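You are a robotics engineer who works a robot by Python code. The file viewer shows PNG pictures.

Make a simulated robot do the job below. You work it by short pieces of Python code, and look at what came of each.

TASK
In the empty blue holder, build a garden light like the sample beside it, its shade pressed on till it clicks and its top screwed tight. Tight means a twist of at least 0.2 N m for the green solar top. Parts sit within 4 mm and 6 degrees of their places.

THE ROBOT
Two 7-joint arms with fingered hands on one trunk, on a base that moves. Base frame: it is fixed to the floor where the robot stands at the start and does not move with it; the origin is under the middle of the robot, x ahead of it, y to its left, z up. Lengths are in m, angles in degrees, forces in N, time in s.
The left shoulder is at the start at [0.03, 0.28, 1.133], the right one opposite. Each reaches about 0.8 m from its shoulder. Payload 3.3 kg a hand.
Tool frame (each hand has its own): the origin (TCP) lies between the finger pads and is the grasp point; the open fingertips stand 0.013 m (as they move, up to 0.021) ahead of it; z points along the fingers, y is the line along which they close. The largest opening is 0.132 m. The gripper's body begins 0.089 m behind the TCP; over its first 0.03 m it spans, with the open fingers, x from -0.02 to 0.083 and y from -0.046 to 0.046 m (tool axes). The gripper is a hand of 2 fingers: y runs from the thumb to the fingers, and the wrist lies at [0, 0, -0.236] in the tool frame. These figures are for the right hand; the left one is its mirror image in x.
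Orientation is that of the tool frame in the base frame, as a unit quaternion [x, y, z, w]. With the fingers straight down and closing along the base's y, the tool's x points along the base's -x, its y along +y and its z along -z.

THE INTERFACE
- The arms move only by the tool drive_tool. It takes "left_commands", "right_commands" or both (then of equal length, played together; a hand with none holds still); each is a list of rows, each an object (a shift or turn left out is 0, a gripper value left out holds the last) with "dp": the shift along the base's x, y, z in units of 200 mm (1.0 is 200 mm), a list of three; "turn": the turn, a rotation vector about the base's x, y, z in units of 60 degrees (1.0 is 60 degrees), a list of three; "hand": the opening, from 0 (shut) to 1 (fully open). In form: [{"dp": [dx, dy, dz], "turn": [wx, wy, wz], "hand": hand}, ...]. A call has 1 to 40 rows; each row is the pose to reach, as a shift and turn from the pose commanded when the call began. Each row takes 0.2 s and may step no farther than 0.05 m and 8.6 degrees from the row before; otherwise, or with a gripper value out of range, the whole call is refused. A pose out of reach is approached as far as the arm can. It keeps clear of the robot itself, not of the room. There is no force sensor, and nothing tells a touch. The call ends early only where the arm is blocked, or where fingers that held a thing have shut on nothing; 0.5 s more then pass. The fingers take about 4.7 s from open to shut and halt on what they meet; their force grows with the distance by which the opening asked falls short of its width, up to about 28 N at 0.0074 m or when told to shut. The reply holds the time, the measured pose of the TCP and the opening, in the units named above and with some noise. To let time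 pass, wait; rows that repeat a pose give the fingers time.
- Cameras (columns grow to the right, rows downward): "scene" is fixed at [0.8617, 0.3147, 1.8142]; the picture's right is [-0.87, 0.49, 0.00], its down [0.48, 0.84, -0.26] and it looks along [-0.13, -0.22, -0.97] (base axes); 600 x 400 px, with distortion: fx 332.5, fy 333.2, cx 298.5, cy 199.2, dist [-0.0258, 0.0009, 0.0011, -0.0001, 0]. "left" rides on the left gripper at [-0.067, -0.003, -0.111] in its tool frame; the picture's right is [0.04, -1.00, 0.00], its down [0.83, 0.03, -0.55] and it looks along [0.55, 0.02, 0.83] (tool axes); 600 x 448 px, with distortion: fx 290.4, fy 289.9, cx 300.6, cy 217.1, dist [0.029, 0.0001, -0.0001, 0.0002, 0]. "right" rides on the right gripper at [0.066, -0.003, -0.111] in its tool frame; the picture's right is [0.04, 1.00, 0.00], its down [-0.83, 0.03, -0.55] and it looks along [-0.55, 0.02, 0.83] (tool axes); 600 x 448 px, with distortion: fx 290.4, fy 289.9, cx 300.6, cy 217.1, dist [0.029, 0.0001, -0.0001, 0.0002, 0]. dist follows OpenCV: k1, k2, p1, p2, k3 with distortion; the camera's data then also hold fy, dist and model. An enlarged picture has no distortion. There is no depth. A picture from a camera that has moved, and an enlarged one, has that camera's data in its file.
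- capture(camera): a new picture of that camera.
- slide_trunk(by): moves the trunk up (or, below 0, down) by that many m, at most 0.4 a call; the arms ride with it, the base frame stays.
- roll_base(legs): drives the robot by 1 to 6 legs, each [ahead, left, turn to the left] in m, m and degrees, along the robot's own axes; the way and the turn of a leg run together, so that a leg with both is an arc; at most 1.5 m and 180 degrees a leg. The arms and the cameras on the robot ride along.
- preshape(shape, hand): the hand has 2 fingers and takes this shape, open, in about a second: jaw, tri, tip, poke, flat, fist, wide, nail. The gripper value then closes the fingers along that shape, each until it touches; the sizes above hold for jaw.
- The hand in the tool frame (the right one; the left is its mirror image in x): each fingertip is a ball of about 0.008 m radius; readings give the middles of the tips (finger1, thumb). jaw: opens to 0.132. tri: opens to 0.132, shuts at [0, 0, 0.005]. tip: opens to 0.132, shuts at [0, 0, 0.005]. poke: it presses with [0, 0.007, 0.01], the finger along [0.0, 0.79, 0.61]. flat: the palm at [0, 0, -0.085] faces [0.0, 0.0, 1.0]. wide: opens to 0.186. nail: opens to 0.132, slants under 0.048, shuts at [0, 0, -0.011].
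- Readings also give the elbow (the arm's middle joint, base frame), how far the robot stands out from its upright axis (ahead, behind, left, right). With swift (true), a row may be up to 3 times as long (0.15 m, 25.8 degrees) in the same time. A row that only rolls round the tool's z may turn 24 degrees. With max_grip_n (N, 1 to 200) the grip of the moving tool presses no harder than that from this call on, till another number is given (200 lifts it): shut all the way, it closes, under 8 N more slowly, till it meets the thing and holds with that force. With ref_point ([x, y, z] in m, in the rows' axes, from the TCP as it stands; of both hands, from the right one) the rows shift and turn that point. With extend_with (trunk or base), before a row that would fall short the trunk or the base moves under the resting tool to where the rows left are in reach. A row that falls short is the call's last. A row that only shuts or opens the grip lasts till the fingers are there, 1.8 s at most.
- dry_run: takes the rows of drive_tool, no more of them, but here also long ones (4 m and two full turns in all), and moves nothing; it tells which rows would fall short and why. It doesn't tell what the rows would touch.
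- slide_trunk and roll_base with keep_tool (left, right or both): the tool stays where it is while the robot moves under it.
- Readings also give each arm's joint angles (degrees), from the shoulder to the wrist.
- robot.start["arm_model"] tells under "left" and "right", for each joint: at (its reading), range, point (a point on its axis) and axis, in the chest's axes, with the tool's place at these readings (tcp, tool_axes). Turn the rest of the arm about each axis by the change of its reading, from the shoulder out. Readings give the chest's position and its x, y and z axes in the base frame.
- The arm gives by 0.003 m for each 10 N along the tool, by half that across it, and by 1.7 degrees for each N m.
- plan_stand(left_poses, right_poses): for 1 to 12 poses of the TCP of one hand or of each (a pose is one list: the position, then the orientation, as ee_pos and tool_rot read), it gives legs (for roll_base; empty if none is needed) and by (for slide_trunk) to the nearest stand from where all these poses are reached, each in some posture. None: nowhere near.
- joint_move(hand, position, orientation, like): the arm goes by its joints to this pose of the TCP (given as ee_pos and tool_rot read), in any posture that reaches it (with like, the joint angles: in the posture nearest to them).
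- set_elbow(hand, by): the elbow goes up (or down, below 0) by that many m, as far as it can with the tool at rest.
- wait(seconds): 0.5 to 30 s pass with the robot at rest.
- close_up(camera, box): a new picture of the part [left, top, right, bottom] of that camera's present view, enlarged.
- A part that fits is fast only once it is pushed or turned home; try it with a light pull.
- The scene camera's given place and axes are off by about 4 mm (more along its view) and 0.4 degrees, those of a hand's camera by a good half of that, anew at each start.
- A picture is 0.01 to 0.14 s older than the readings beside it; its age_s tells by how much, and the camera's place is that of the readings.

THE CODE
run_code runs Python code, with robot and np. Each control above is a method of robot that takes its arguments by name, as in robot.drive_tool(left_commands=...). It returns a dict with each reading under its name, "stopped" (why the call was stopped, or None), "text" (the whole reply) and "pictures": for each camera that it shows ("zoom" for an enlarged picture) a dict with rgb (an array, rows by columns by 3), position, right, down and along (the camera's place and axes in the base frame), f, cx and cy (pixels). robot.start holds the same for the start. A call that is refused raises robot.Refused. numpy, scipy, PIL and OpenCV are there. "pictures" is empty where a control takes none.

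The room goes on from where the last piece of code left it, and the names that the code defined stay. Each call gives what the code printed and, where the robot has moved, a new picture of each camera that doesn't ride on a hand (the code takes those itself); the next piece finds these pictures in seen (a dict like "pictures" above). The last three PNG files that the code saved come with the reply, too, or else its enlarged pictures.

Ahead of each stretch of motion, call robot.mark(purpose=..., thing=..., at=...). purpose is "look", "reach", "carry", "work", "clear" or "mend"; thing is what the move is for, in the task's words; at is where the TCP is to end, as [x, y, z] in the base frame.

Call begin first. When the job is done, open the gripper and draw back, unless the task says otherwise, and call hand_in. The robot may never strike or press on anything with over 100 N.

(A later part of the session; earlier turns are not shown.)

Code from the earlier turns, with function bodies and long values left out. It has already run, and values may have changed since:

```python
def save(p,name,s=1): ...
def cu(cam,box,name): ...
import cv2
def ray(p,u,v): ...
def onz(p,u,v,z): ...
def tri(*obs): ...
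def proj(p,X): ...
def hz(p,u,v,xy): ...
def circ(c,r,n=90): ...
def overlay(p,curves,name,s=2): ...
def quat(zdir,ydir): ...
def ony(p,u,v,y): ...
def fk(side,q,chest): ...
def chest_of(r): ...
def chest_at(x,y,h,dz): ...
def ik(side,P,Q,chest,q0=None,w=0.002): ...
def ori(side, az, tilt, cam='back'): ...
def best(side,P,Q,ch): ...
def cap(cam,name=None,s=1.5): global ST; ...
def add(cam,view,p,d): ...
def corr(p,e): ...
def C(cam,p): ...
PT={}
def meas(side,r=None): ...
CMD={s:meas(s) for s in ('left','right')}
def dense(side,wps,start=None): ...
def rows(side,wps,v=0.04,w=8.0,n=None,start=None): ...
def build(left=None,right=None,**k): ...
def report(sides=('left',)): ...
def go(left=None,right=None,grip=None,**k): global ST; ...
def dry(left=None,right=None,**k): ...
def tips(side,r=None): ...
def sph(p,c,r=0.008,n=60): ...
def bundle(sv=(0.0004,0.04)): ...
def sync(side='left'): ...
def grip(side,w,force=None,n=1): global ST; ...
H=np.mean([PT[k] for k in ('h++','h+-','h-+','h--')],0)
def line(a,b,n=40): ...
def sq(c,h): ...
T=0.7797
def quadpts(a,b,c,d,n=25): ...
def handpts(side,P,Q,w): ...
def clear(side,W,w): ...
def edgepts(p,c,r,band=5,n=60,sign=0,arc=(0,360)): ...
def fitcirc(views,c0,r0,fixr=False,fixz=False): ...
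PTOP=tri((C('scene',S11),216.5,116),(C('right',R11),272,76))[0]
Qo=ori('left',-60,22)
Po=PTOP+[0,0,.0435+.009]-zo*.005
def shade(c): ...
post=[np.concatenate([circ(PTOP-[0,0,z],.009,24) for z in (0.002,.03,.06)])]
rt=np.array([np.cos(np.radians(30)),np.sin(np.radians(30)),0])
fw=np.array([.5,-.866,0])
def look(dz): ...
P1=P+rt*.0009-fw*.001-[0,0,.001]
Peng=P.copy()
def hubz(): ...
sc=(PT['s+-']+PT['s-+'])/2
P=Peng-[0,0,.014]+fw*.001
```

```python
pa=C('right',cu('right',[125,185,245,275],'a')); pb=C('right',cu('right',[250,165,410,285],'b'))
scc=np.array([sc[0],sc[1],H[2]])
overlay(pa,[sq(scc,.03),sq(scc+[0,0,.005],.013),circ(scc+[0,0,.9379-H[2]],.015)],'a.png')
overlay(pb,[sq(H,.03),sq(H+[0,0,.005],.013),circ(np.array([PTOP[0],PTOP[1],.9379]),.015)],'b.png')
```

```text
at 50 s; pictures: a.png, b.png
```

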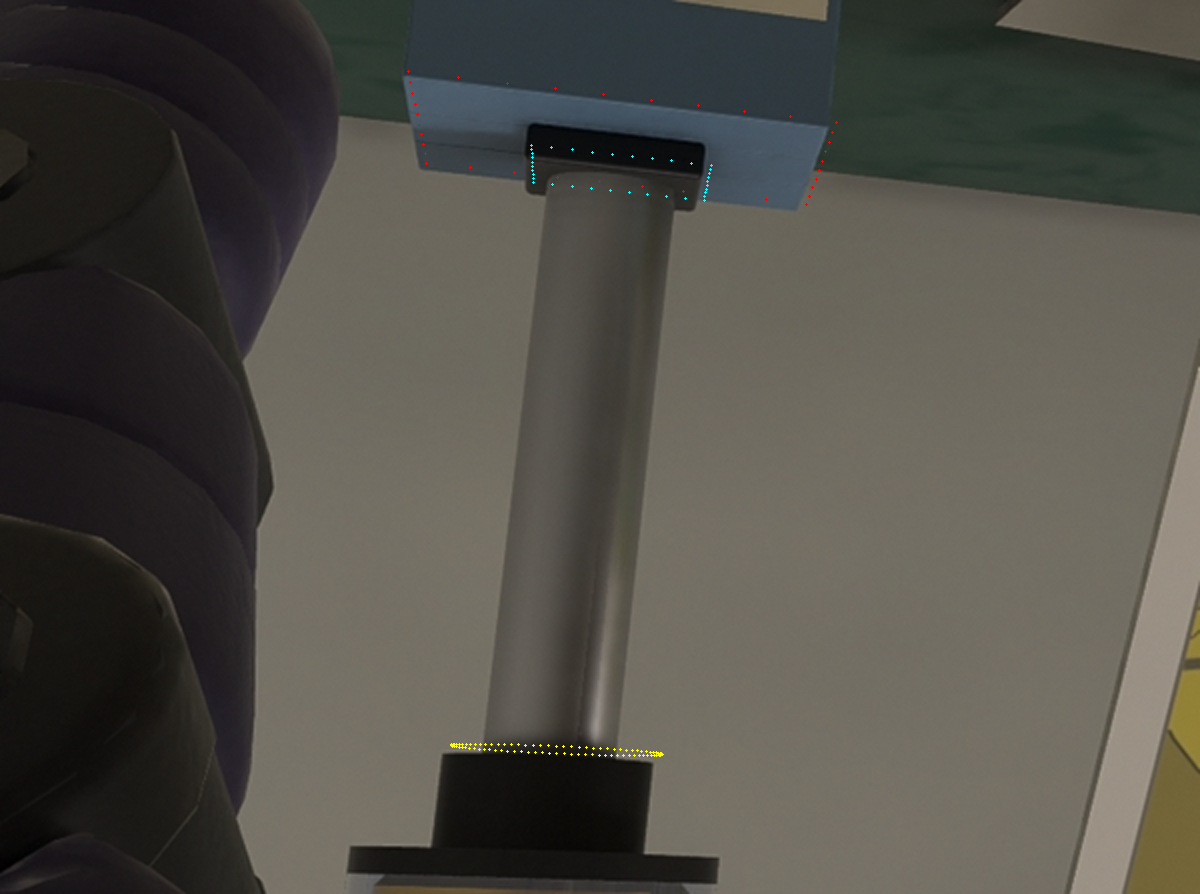

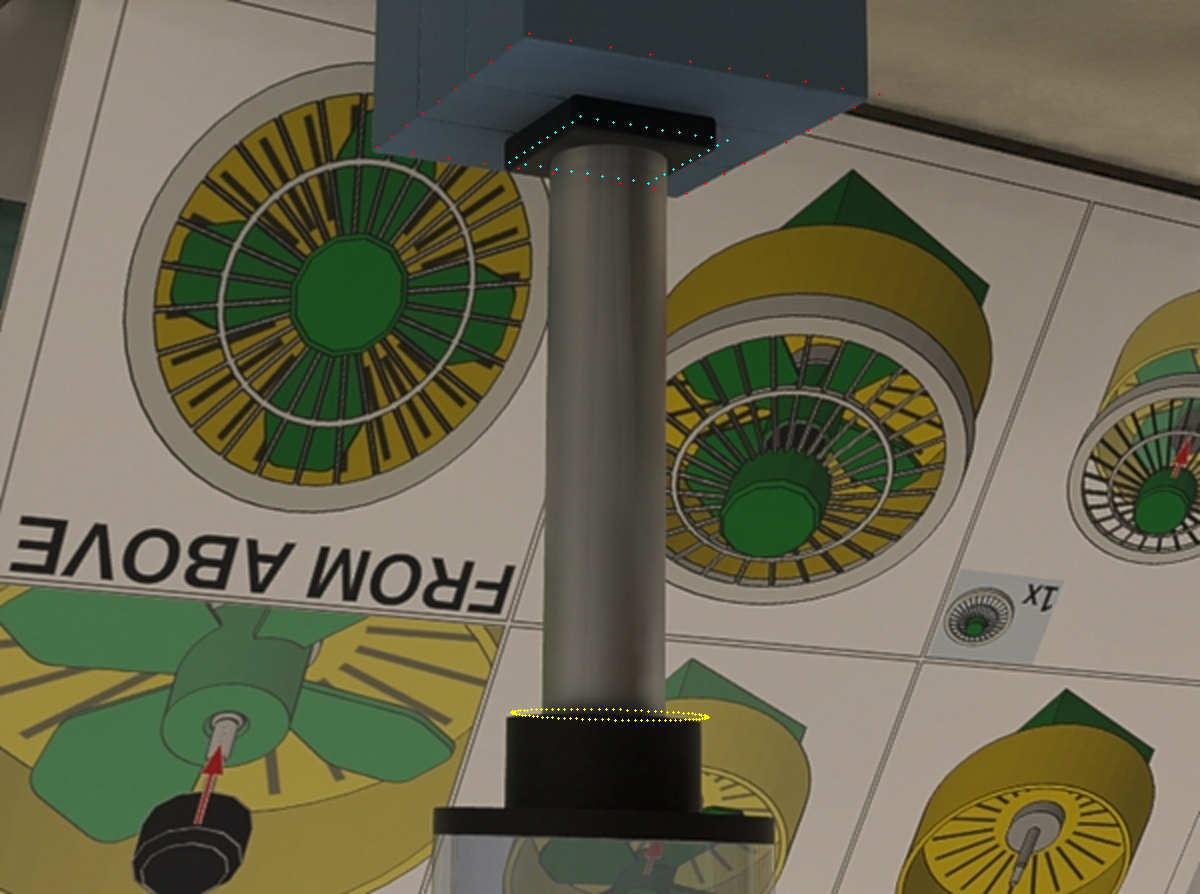

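```python
go(left=[(P-[0,0,.0035]+fw*.0006,Qo)],v=0.003); print('hub bottom',hubz())
go(left=[(Peng-[0,0,.004],Qo)],v=0.005); print('hub bottom',hubz())
pb=C('right',cu('right',[250,165,410,285],'b'))
overlay(pb,[sq(H,.03),sq(H+[0,0,.005],.013),circ(np.array([PTOP[0],PTOP[1],.9379]),.015)],'b.png')
```

```text
left t 50.6 pos [ 0.8256 -0.1528  0.9838] err mm [ 0.1 -0.8  8.9] rot err [-0.38 -0.27  0.08] w 0.0466 q [97.2, 17.8, -102.3, 104.2, -65.0, -14.5, 52.1] tips [[-0.0003, 0.0304, 0.0037], [0.0001, -0.03, 0.0042]] stopped None
hub bottom 0.9376999999999986
left t 51.9 pos [ 0.8249 -0.1518  0.9893] err mm [ 0.2 -1.2  0.9] rot err [-0.02 -0.09  0.09] w 0.0469 q [98.0, 17.9, -101.6, 105.1, -66.2, -13.6, 53.3] tips [[0.0001, 0.0309, 0.005], [0.0001, -0.03, 0.0042]] stopped None
hub bottom 0.9424999999999981
at 52 s; pictures: scene, c.png, b.png
```

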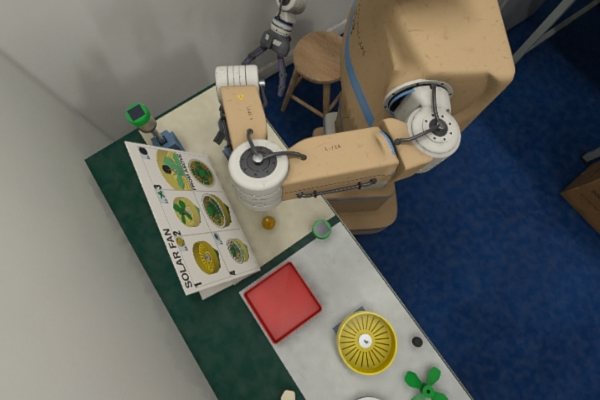

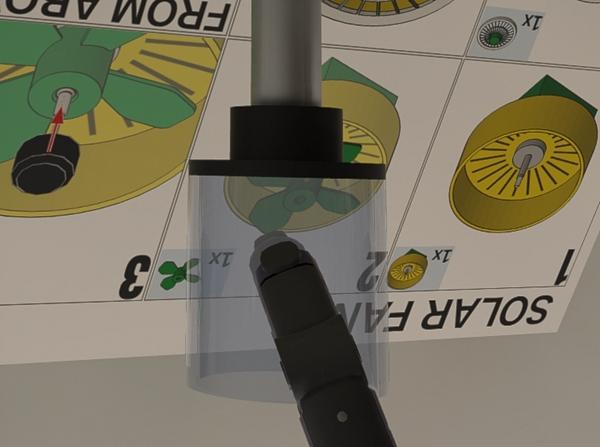

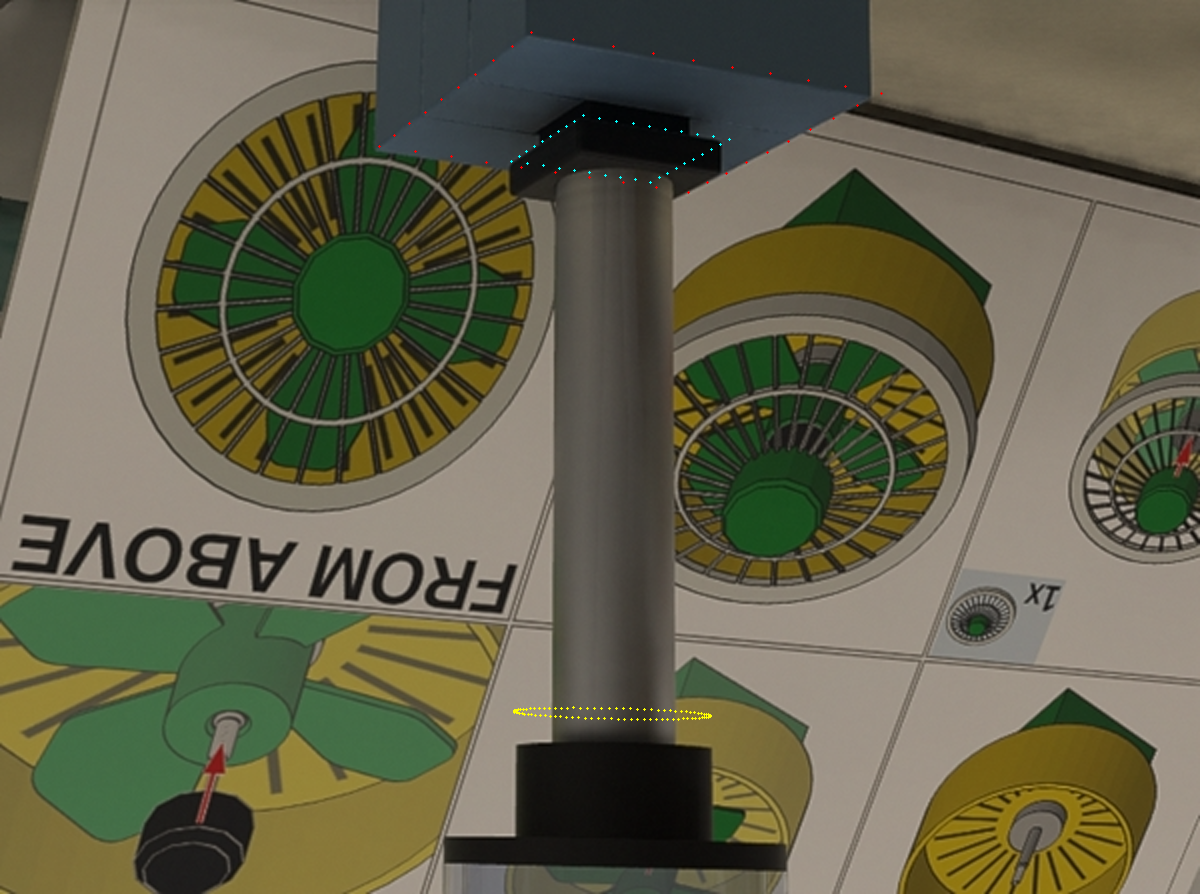

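```python
P=Peng-[0,0,.0102]
go(left=[(P,Qo)],v=0.004)
robot.mark(purpose='clear',thing='shade',at=(P-fw*.05+[0,0,.015]).tolist())
grip('left',0.07); print('hub bottom',hubz())
CN=np.array([PT['cone'][0],PT['cone'][1],T]); Qc=ori('left',-60,0)
W=[(P-fw*.05+[0,0,.012],Qo,.07),([.83,.03,.94],ori('left',-60,8),.034),(CN+[0,0,.075],Qc,.034)]
clear('left',W,.05); dry(left=W)
robot.mark(purpose='reach',thing='amber reflector cone',at=(CN+[0,0,.035]).tolist())
go(left=W,v=0.03)
def cone(c): return [circ(c+[0,0,.002],.022,50),circ(c+[0,0,.024],.006,20),circ(c+[0,0,.0485],.0042,20)]
L15=cu('left',[190,45,410,215],'a'); p15=C('left',L15); overlay(p15,cone(CN)+[sph(p15,t) for t in tips('left')],'a.png'); cap('right','b');
```

```text
left t 52.9 pos [ 0.8231 -0.1516  0.9841] err mm [-1.6 -1.   1.9] rot err [-0.18 -0.1   0.23] w 0.0469 q [97.4, 18.0, -101.9, 105.2, -65.8, -14.4, 53.0] tips [[0.0001, 0.0309, 0.005], [0.0001, -0.03, 0.0042]] stopped None
left t 54.1 pos [ 0.8232 -0.151   0.9845] err mm [-1.5 -0.4  2.3] rot err [-0.03 -0.06  0.24] w 0.0698 q [97.3, 17.9, -102.0, 105.1, -65.7, -14.4, 53.0] tips [[0.0003, 0.0428, 0.0043], [-0.0003, -0.0439, 0.0052]] stopped None
hub bottom 0.9379999999999986
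{'sign': 0.07, 'tray': 0.119, 'post': 0.024, 'holder': 0.126, 'cone': 0.03, 'fan': 0.273, 'table': 0.061}
10 every row is in reach
left fingertips at the last pose, as now bent (base frame): [[0.81, 0.069, 0.851], [0.885, 0.112, 0.851]]
left t 57.2 pos [0.8459 0.0905 0.8556] err mm [-2.3 -0.3  0.9] rot err [-0.06 -0.1  -0.16] w 0.0336 q [86.8, 44.4, -115.1, 105.5, -63.5, -10.0, 26.5] tips [[-0.0004, 0.0241, 0.0049], [-0.0004, -0.0249, 0.0055]] stopped None
at 57 s; pictures: scene, c.png, a.png, b.png
```

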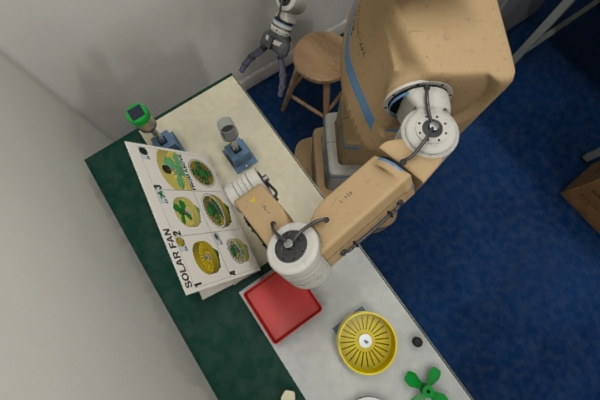

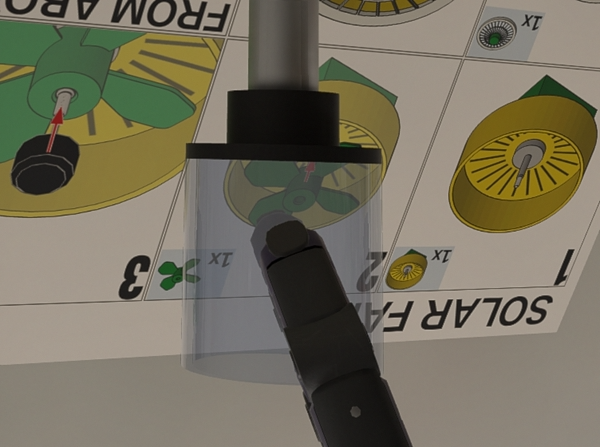

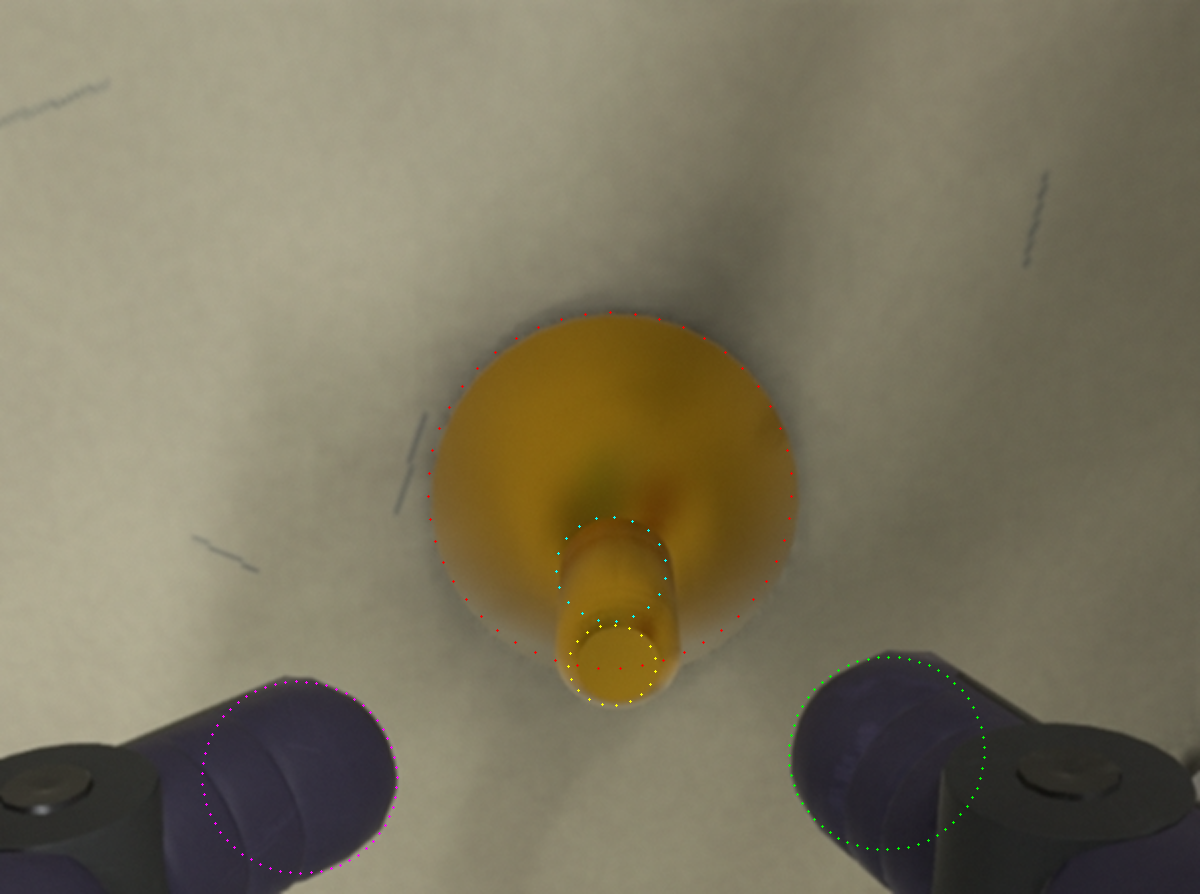

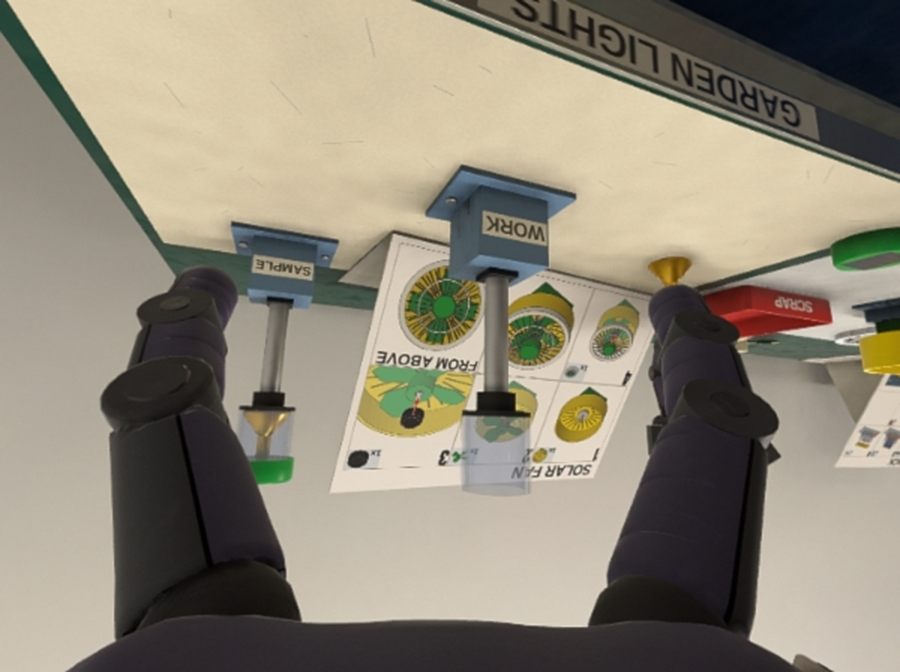

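```python
Gc=CN+[.0005,0,.0345]
go(left=[(Gc,Qc,.024)],v=0.015)
L16=cu('left',[190,85,410,255],'a'); p16=C('left',L16); overlay(p16,cone(CN)+[sph(p16,t) for t in tips('left')]+[line(*tips('left')),circ(CN+[0,0,.030],.0005,5)],'a.png'); print(tips('left'),np.mean(tips('left'),0)-CN)
e=edgepts(p16,CN+[0,0,.002],.022,8,n=40,arc=(20,220)); print(fitcirc([(p16,e)],CN+[0,0,.002],.022,fixr=True),CN)
```

```text
left t 58.9 pos [0.8477 0.0908 0.8149] err mm [-1.   0.   0.7] rot err [-0.06 -0.1  -0.1 ] w 0.0236 q [80.8, 42.2, -116.1, 99.1, -58.4, -12.2, 22.4] tips [[0.0006, 0.0204, 0.0055], [-0.0003, -0.02, 0.0051]] stopped None
[array([0.8303, 0.0801, 0.8094]), array([0.8649, 0.101 , 0.8098])] [-0.0006 -0.0002  0.0299]
(array([0.849 , 0.0914, 0.783 , 0.022 ]), np.float64(0.0760680199432557)) [0.8482 0.0908 0.7797]
at 59 s; pictures: scene, a.png
```

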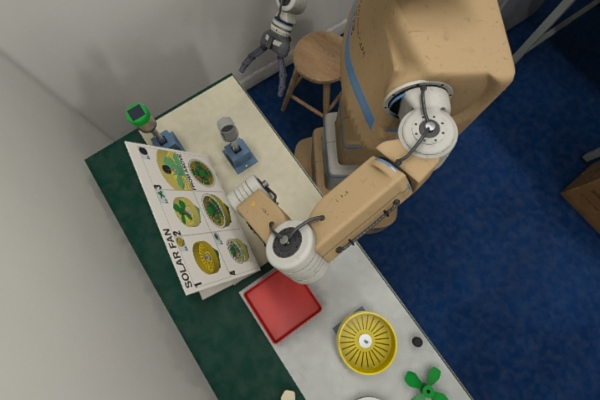

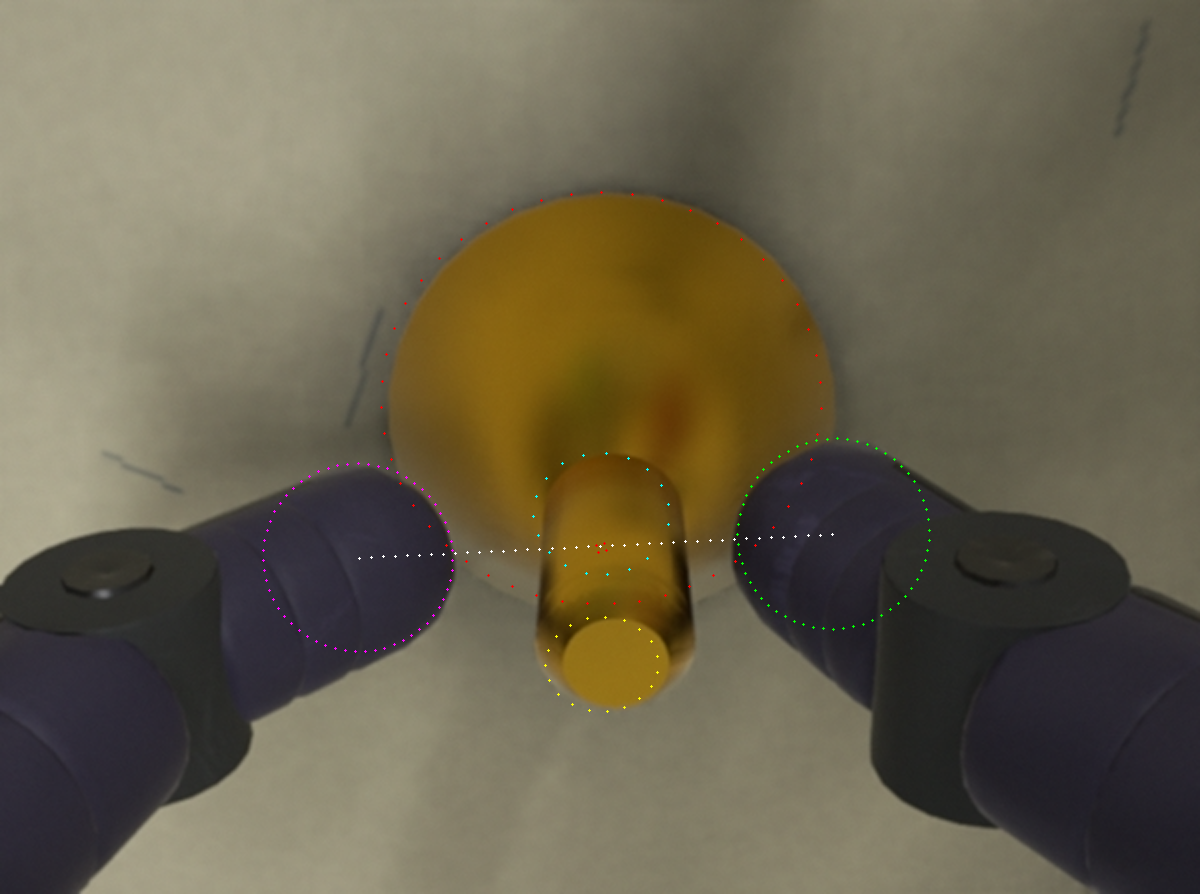

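```python
d=rt*.0012
ST=robot.drive_tool(left_commands=[{'dp':(d/.2).tolist(),'hand':0.019/.132},{'dp':(d/.2).tolist(),'hand':0}],max_grip_n=4)
CMD['left']=(Gc+d,Qc); report()
cu('left',[190,85,410,255],'a')
robot.mark(purpose='carry',thing='amber reflector cone',at=[float(PTOP[0]),float(PTOP[1]),1.017])
if ST['left_gripper_width']<0.0135: go(left=[(Gc+d+[0,0,.012],Qc)],v=0.006)
cu('left',[190,85,410,255],'b');
```

```text
left t 60.3 pos [0.8477 0.0897 0.8155] err mm [-2.  -1.7  1.3] rot err [-0.06 -0.1  -0.1 ] w 0.0079 q [80.8, 42.1, -116.1, 98.8, -58.3, -12.1, 22.2] tips [[-0.0004, 0.0125, 0.0053], [-0.0006, -0.012, 0.0054]] stopped None
left t 61.4 pos [0.8479 0.0908 0.8279] err mm [-1.8 -0.6  1.7] rot err [-0.06 -0.1  -0.1 ] w 0.0077 q [82.4, 43.0, -115.5, 100.8, -60.1, -11.6, 23.3] tips [[-0.0004, 0.0125, 0.0053], [-0.0006, -0.012, 0.0054]] stopped None
at 61 s; pictures: scene, a.png, b.png
```

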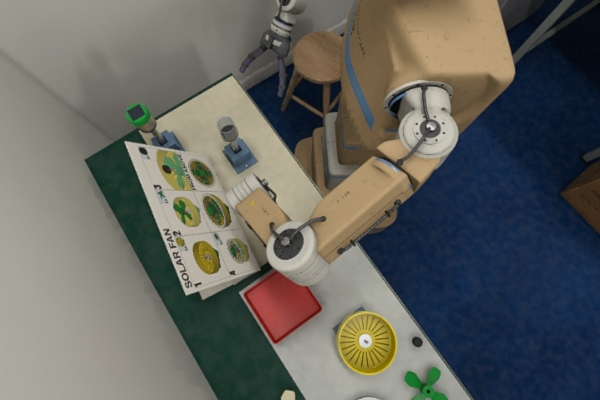

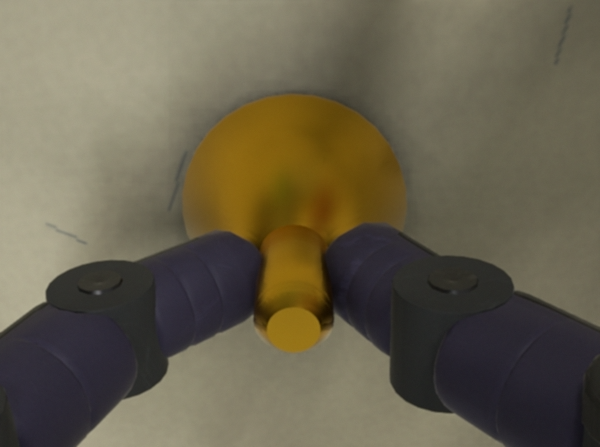

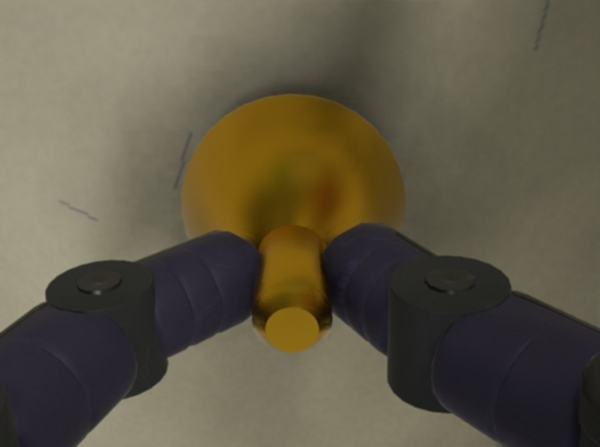

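```python
RIM=np.array([PTOP[0],PTOP[1],1.0085]); Pc=RIM+[.001,.001,.043]
W=[([.842,.06,.96],Qc),([.829,-.07,1.06],Qc),(Pc,Qc)]
clear('left',W,.01); dry(left=W)
go(left=W,v=0.025)
def look2(c):
    pr=C('right',cu('right',[250,290,410,410],'b')); pl=C('left',cu('left',[190,55,410,225],'a'))
    cv=[circ(RIM,.026,60),circ(RIM,.023,60)]+c
    overlay(pr,cv,'b.png'); overlay(pl,cv,'a.png'); return pr,pl
pr,pl=look2(cone(RIM+[0,0,.008]))
```

```text
{'sign': 0.067, 'tray': 0.117, 'post': 0.085, 'holder': 0.178, 'cone': 0.003, 'fan': 0.266, 'table': 0.033}
12 every row is in reach
left fingertips at the last pose, as now bent (base frame): [[0.813, -0.16, 1.047], [0.834, -0.148, 1.047]]
left t 66.2 pos [ 0.8236 -0.1549  1.0526] err mm [-1.1 -1.4  1.1] rot err [ 0.04 -0.16 -0.1 ] w 0.0077 q [115.3, -2.2, -116.0, 73.8, -70.7, 30.8, 42.9] tips [[-0.0004, 0.0125, 0.0053], [-0.0006, -0.012, 0.0054]] stopped None
at 66 s; pictures: scene, b.png, a.png
```

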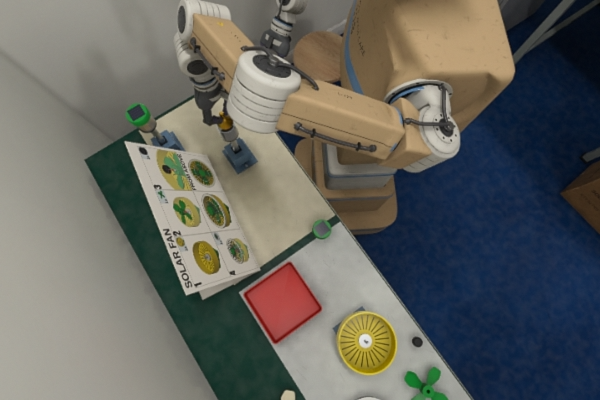

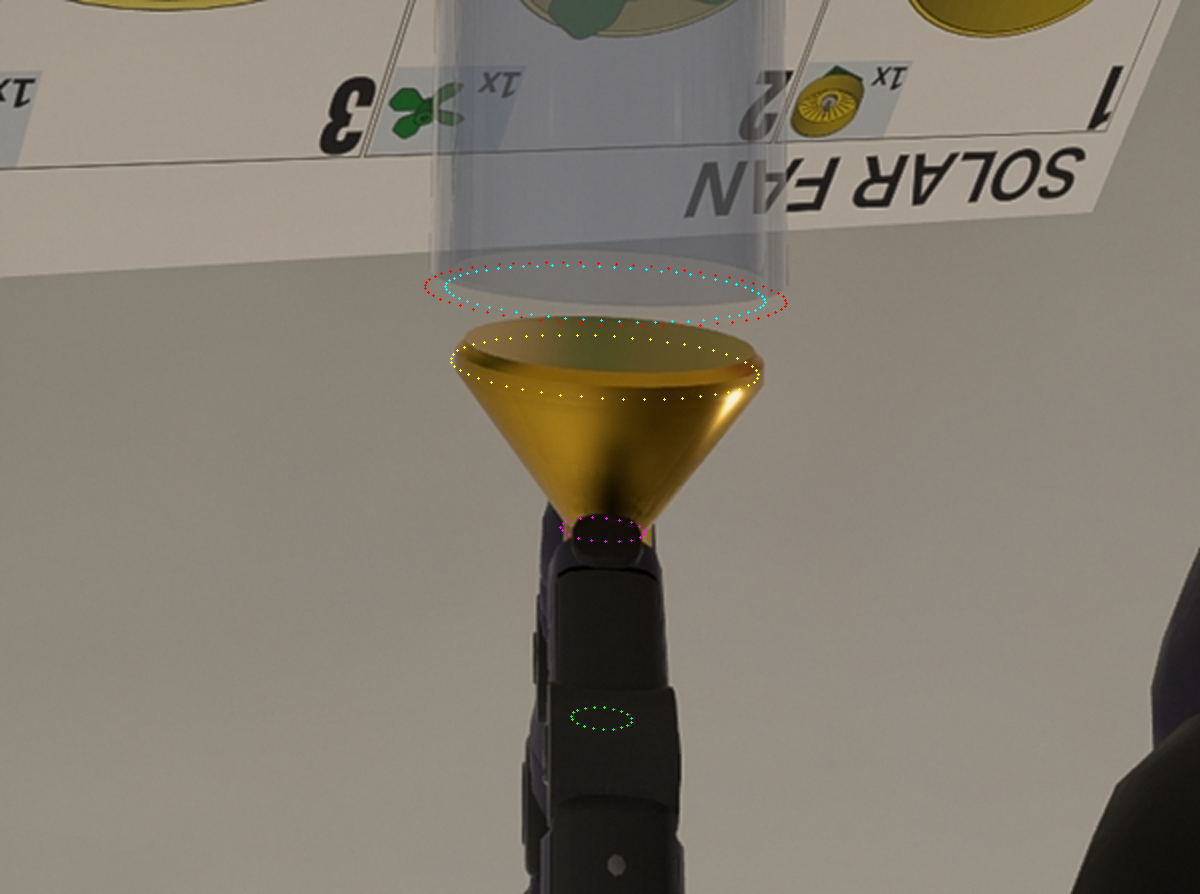

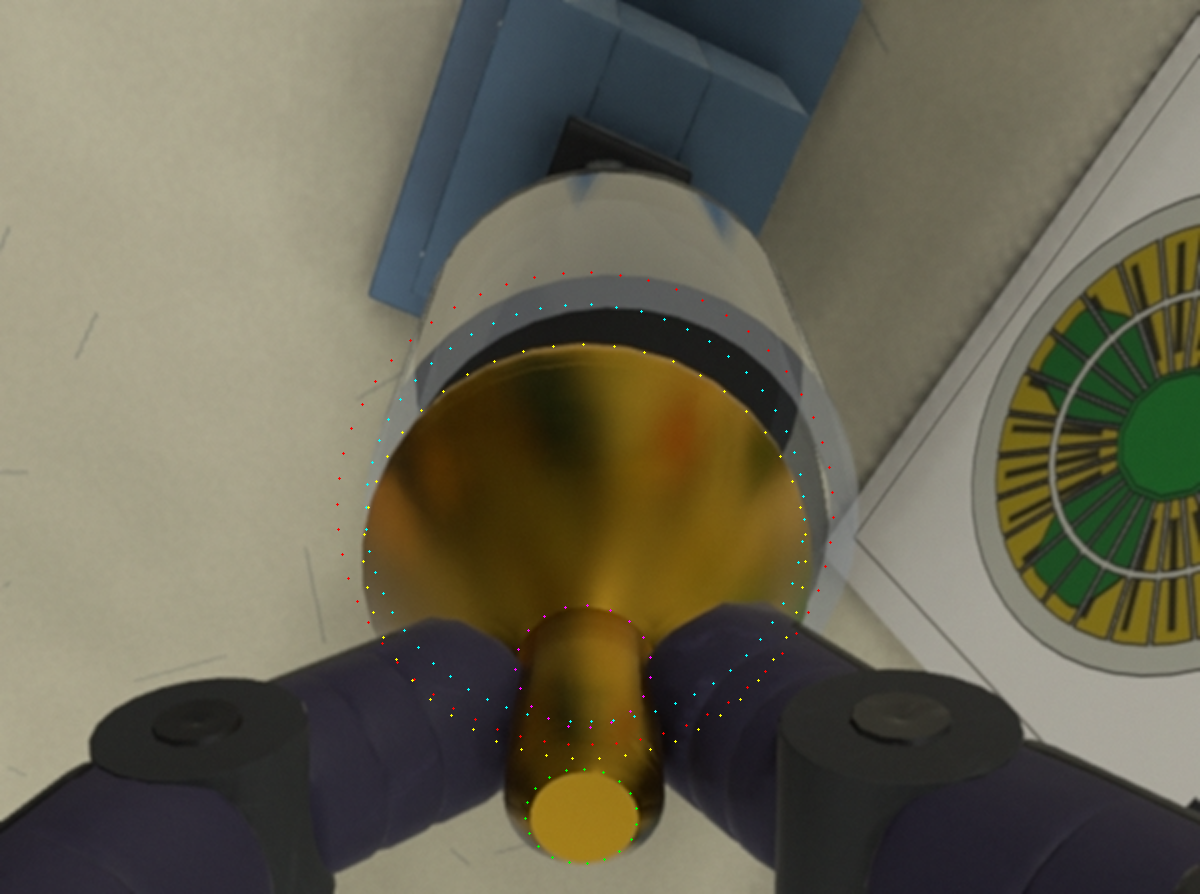

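```python
RIM=RIM+rt*.0022
P=Pc+rt*.003-[0,0,.006]
go(left=[(P,Qc)],v=0.005)
pr,pl=look2(cone(RIM+[0,0,.002]))
```

```text
left t 67.0 pos [ 0.8255 -0.1528  1.0466] err mm [-1.8 -0.8  1.1] rot err [ 0.1  -0.06 -0.1 ] w 0.0077 q [114.5, -2.0, -116.4, 73.6, -70.3, 30.2, 42.6] tips [[-0.0004, 0.0125, 0.0053], [-0.0006, -0.012, 0.0054]] stopped None
at 67 s; pictures: scene, b.png, a.png
```

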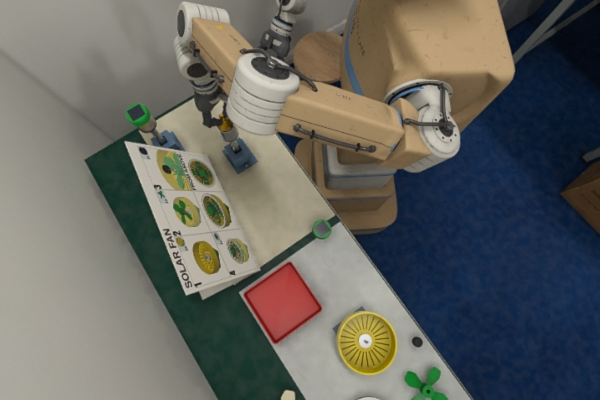

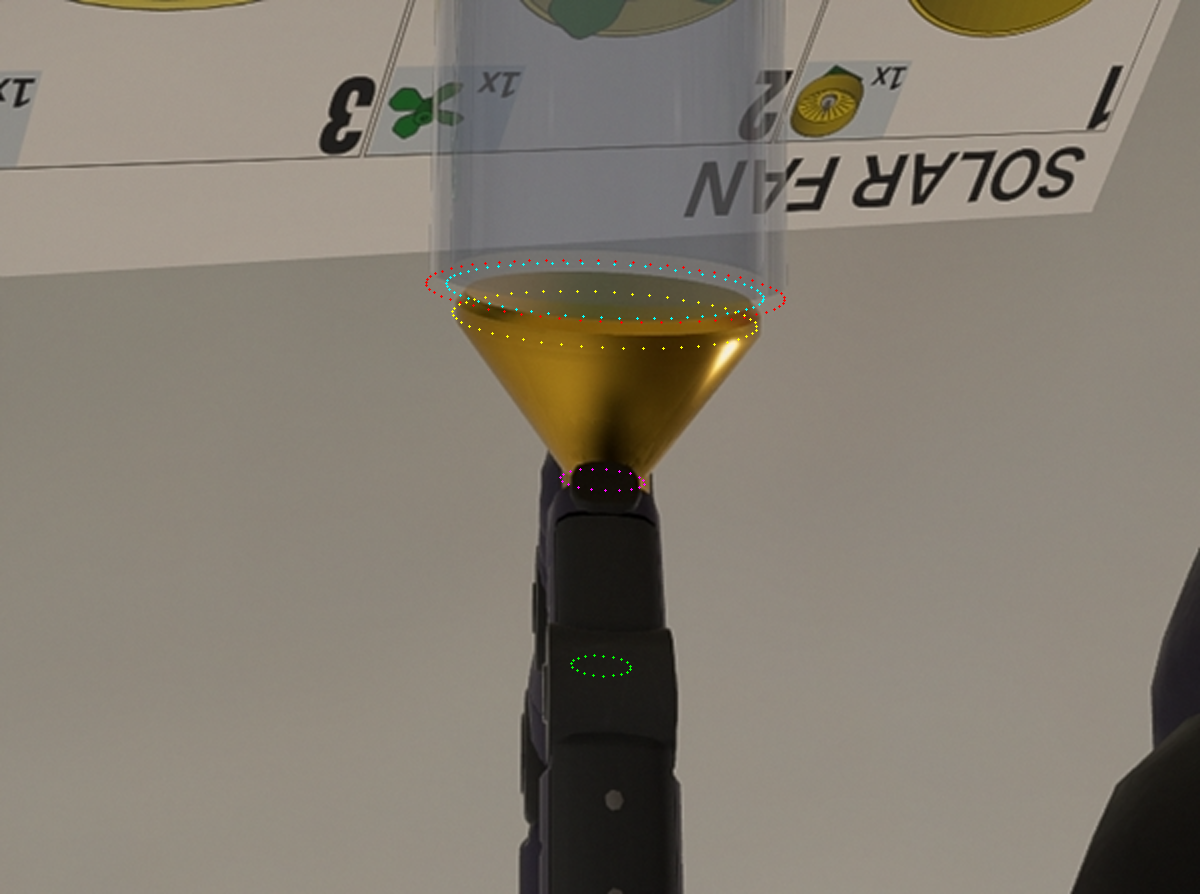

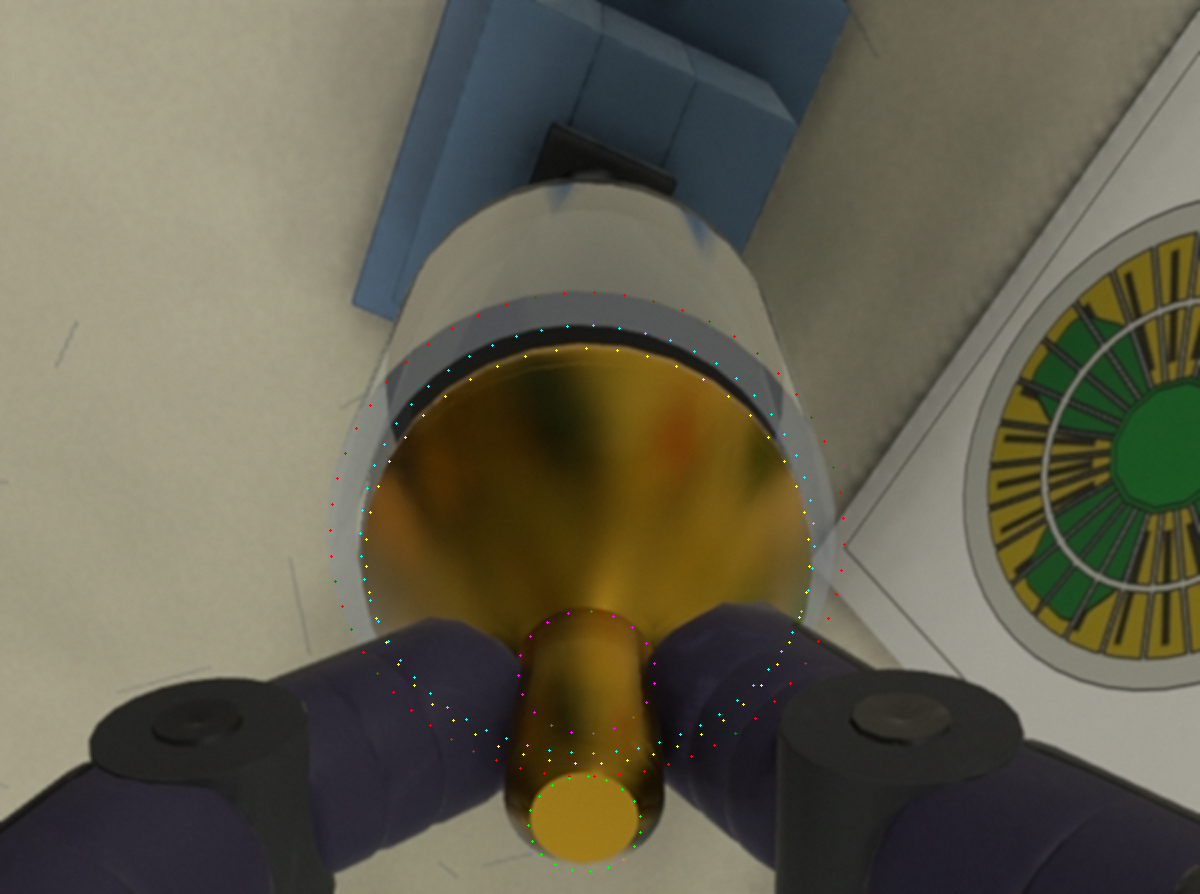

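```python
P=P-[0,0,.0275]-rt*.0002-fw*.0002
go(left=[(P,Qc)],v=0.006)
pr,pl=look2(cone(RIM+[0,0,-.0255]))
```

```text
left t 68.9 pos [ 0.8262 -0.1526  1.0189] err mm [-0.8 -0.7  0.9] rot err [ 0.04 -0.16 -0.1 ] w 0.0077 q [111.1, -1.5, -117.0, 74.4, -68.6, 26.7, 43.4] tips [[-0.0004, 0.0125, 0.0053], [-0.0006, -0.012, 0.0054]] stopped None
at 69 s; pictures: scene, b.png, a.png
```

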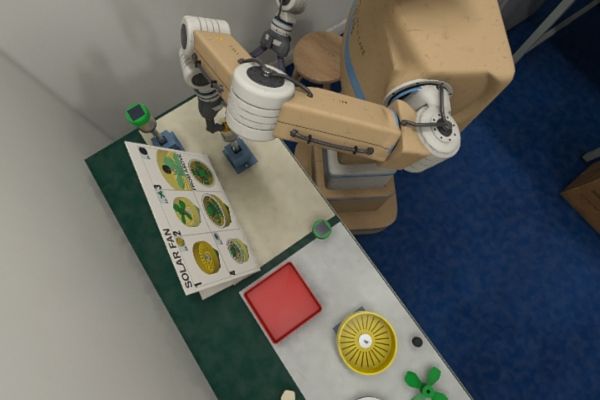

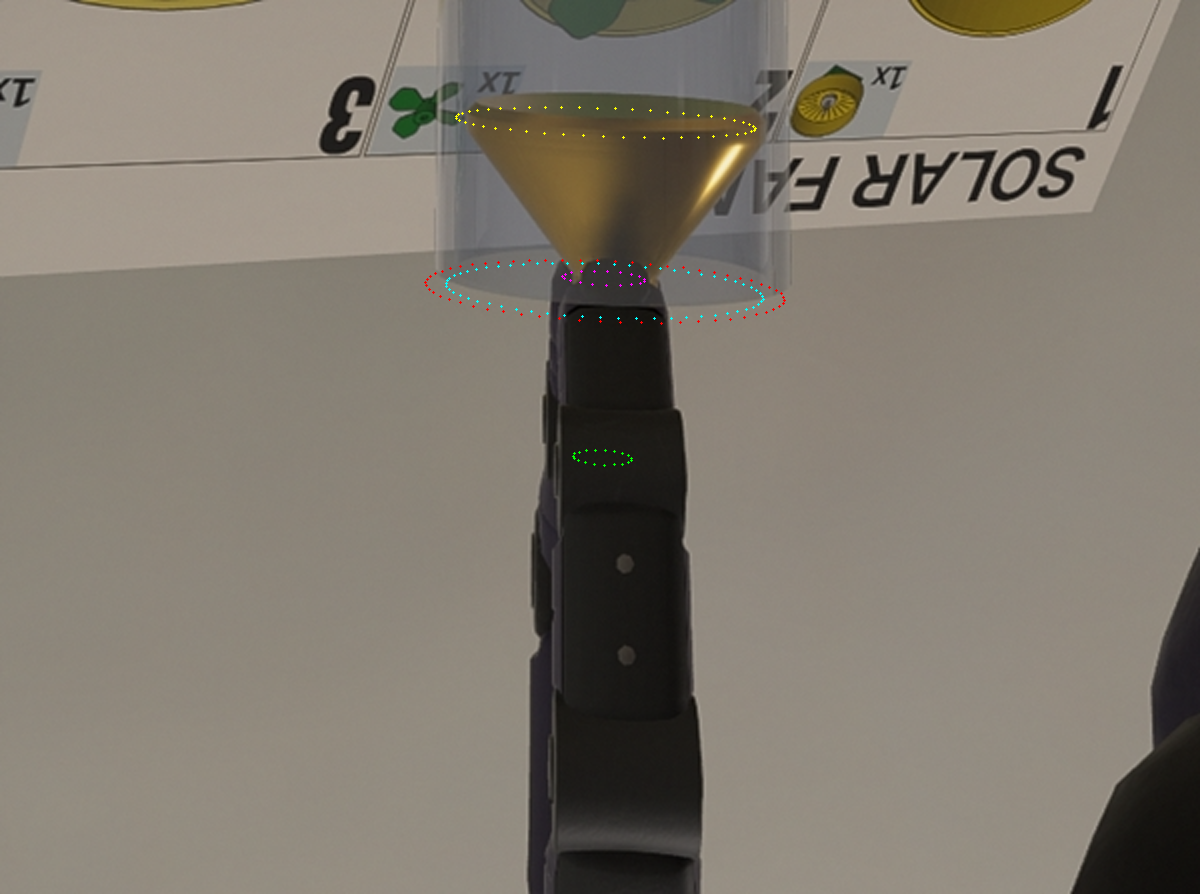

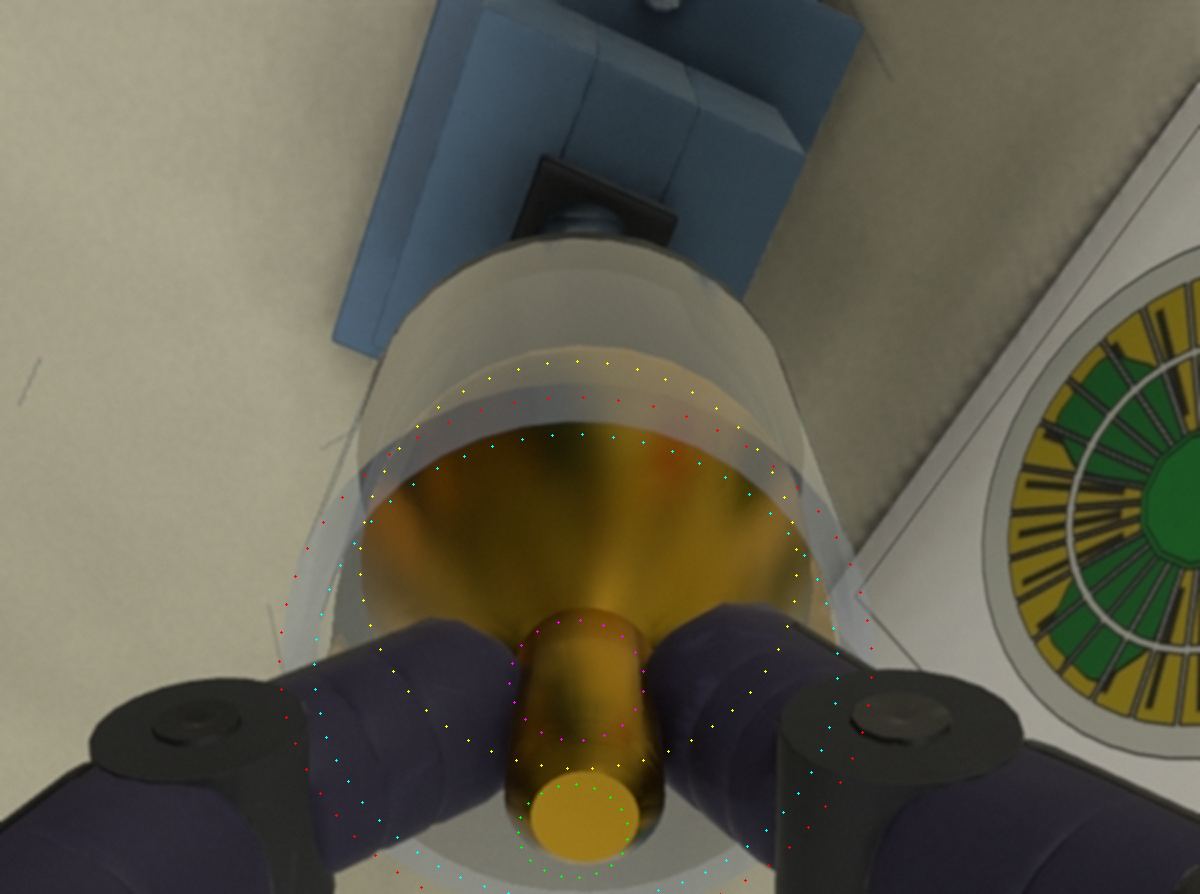

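```python
robot.mark(purpose='clear',thing='amber reflector cone',at=(P+[0,0,.03]).tolist())
grip('left',0.015)
cu('right',[250,245,410,365],'b'); cu('left',[190,95,410,265],'a')
GT=np.mean([PT[k] for k in ('g1','g2','g3','g4')],0); print(GT)
Qt=ori('left',55,0); Gt=np.array([GT[0],GT[1],T+.0175])
W=[(P+[0,.003,.025],Qc,.015),([.79,.0,.99],ori('left',-10,0),.082),(Gt+[0,0,.045],Qt,.082)]
clear('left',W,.08); dry(left=W+[(Gt,Qt)])
```

```text
left t 70.0 pos [ 0.8259 -0.1526  1.0188] err mm [-1.1 -0.7  0.8] rot err [ 0.04 -0.16 -0.1 ] w 0.0137 q [111.1, -1.5, -116.9, 74.5, -68.5, 26.7, 43.5] tips [[-0.0004, 0.0162, 0.0055], [-0.0004, -0.0157, 0.0051]] stopped None
[0.7143 0.1937 0.8012]
{'sign': 0.147, 'tray': 0.105, 'post': 0.061, 'holder': 0.155, 'cone': 0.087, 'fan': 0.197, 'table': 0.049}
18 every row is in reach
left fingertips at the last pose, as now bent (base frame): [[0.726, 0.184, 0.792], [0.7, 0.202, 0.793]]
at 70 s; pictures: scene, b.png, a.png
```

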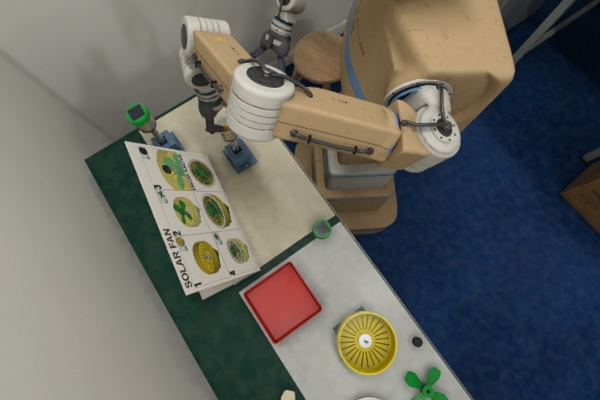

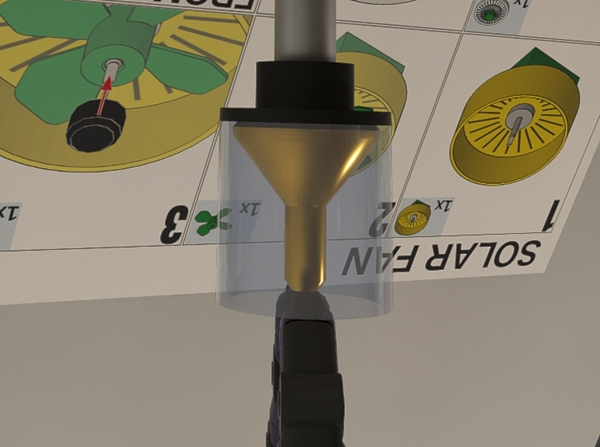

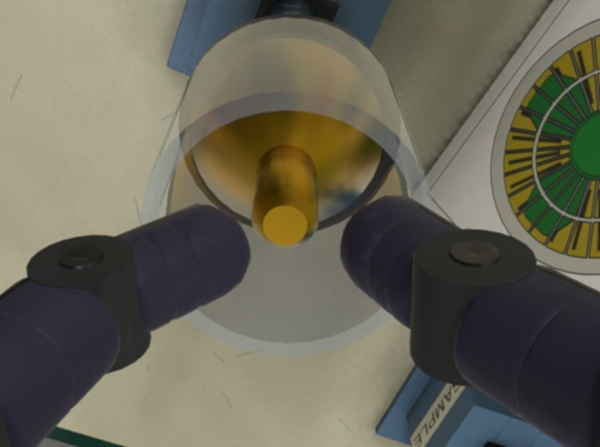

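```python
Prim=P.copy()
W=[(P+[0,.002,.022],Qc,.015),([.81,-.07,1.04],ori('left',-35,0),.082),(Gt+[0,0,.045],Qt,.082)]
robot.mark(purpose='reach',thing='green solar top',at=Gt.tolist())
go(left=W,v=0.035,grip=12)
def top(c): return [circ(c,.028,60),circ(c-[0,0,.019],.0295,60)]
L20=cu('left',[150,45,450,270],'a'); p20=C('left',L20); overlay(p20,top(GT)+[sph(p20,t) for t in tips('left')]+[np.array([PT[k] for k in ('g1','g2','g3','g4')])],'a.png')
S20=cu('scene',[198,108,258,148],'b'); overlay(C('scene',S20),[circ(RIM,.026),circ(RIM-[0,0,.052],.026)],'b.png')
cu('right',[500,120,600,195],'c');
```

```text
left t 73.9 pos [0.7147 0.1938 0.8429] err mm [0.4 0.1 0.7] rot err [ 0.16 -0.3   0.28] w 0.0807 q [80.4, 62.4, -125.7, 136.5, -59.2, -34.6, 148.4] tips [[-0.0002, 0.049, 0.006], [0.0005, -0.0486, 0.0053]] stopped None
at 74 s; pictures: scene, a.png, b.png, c.png
```

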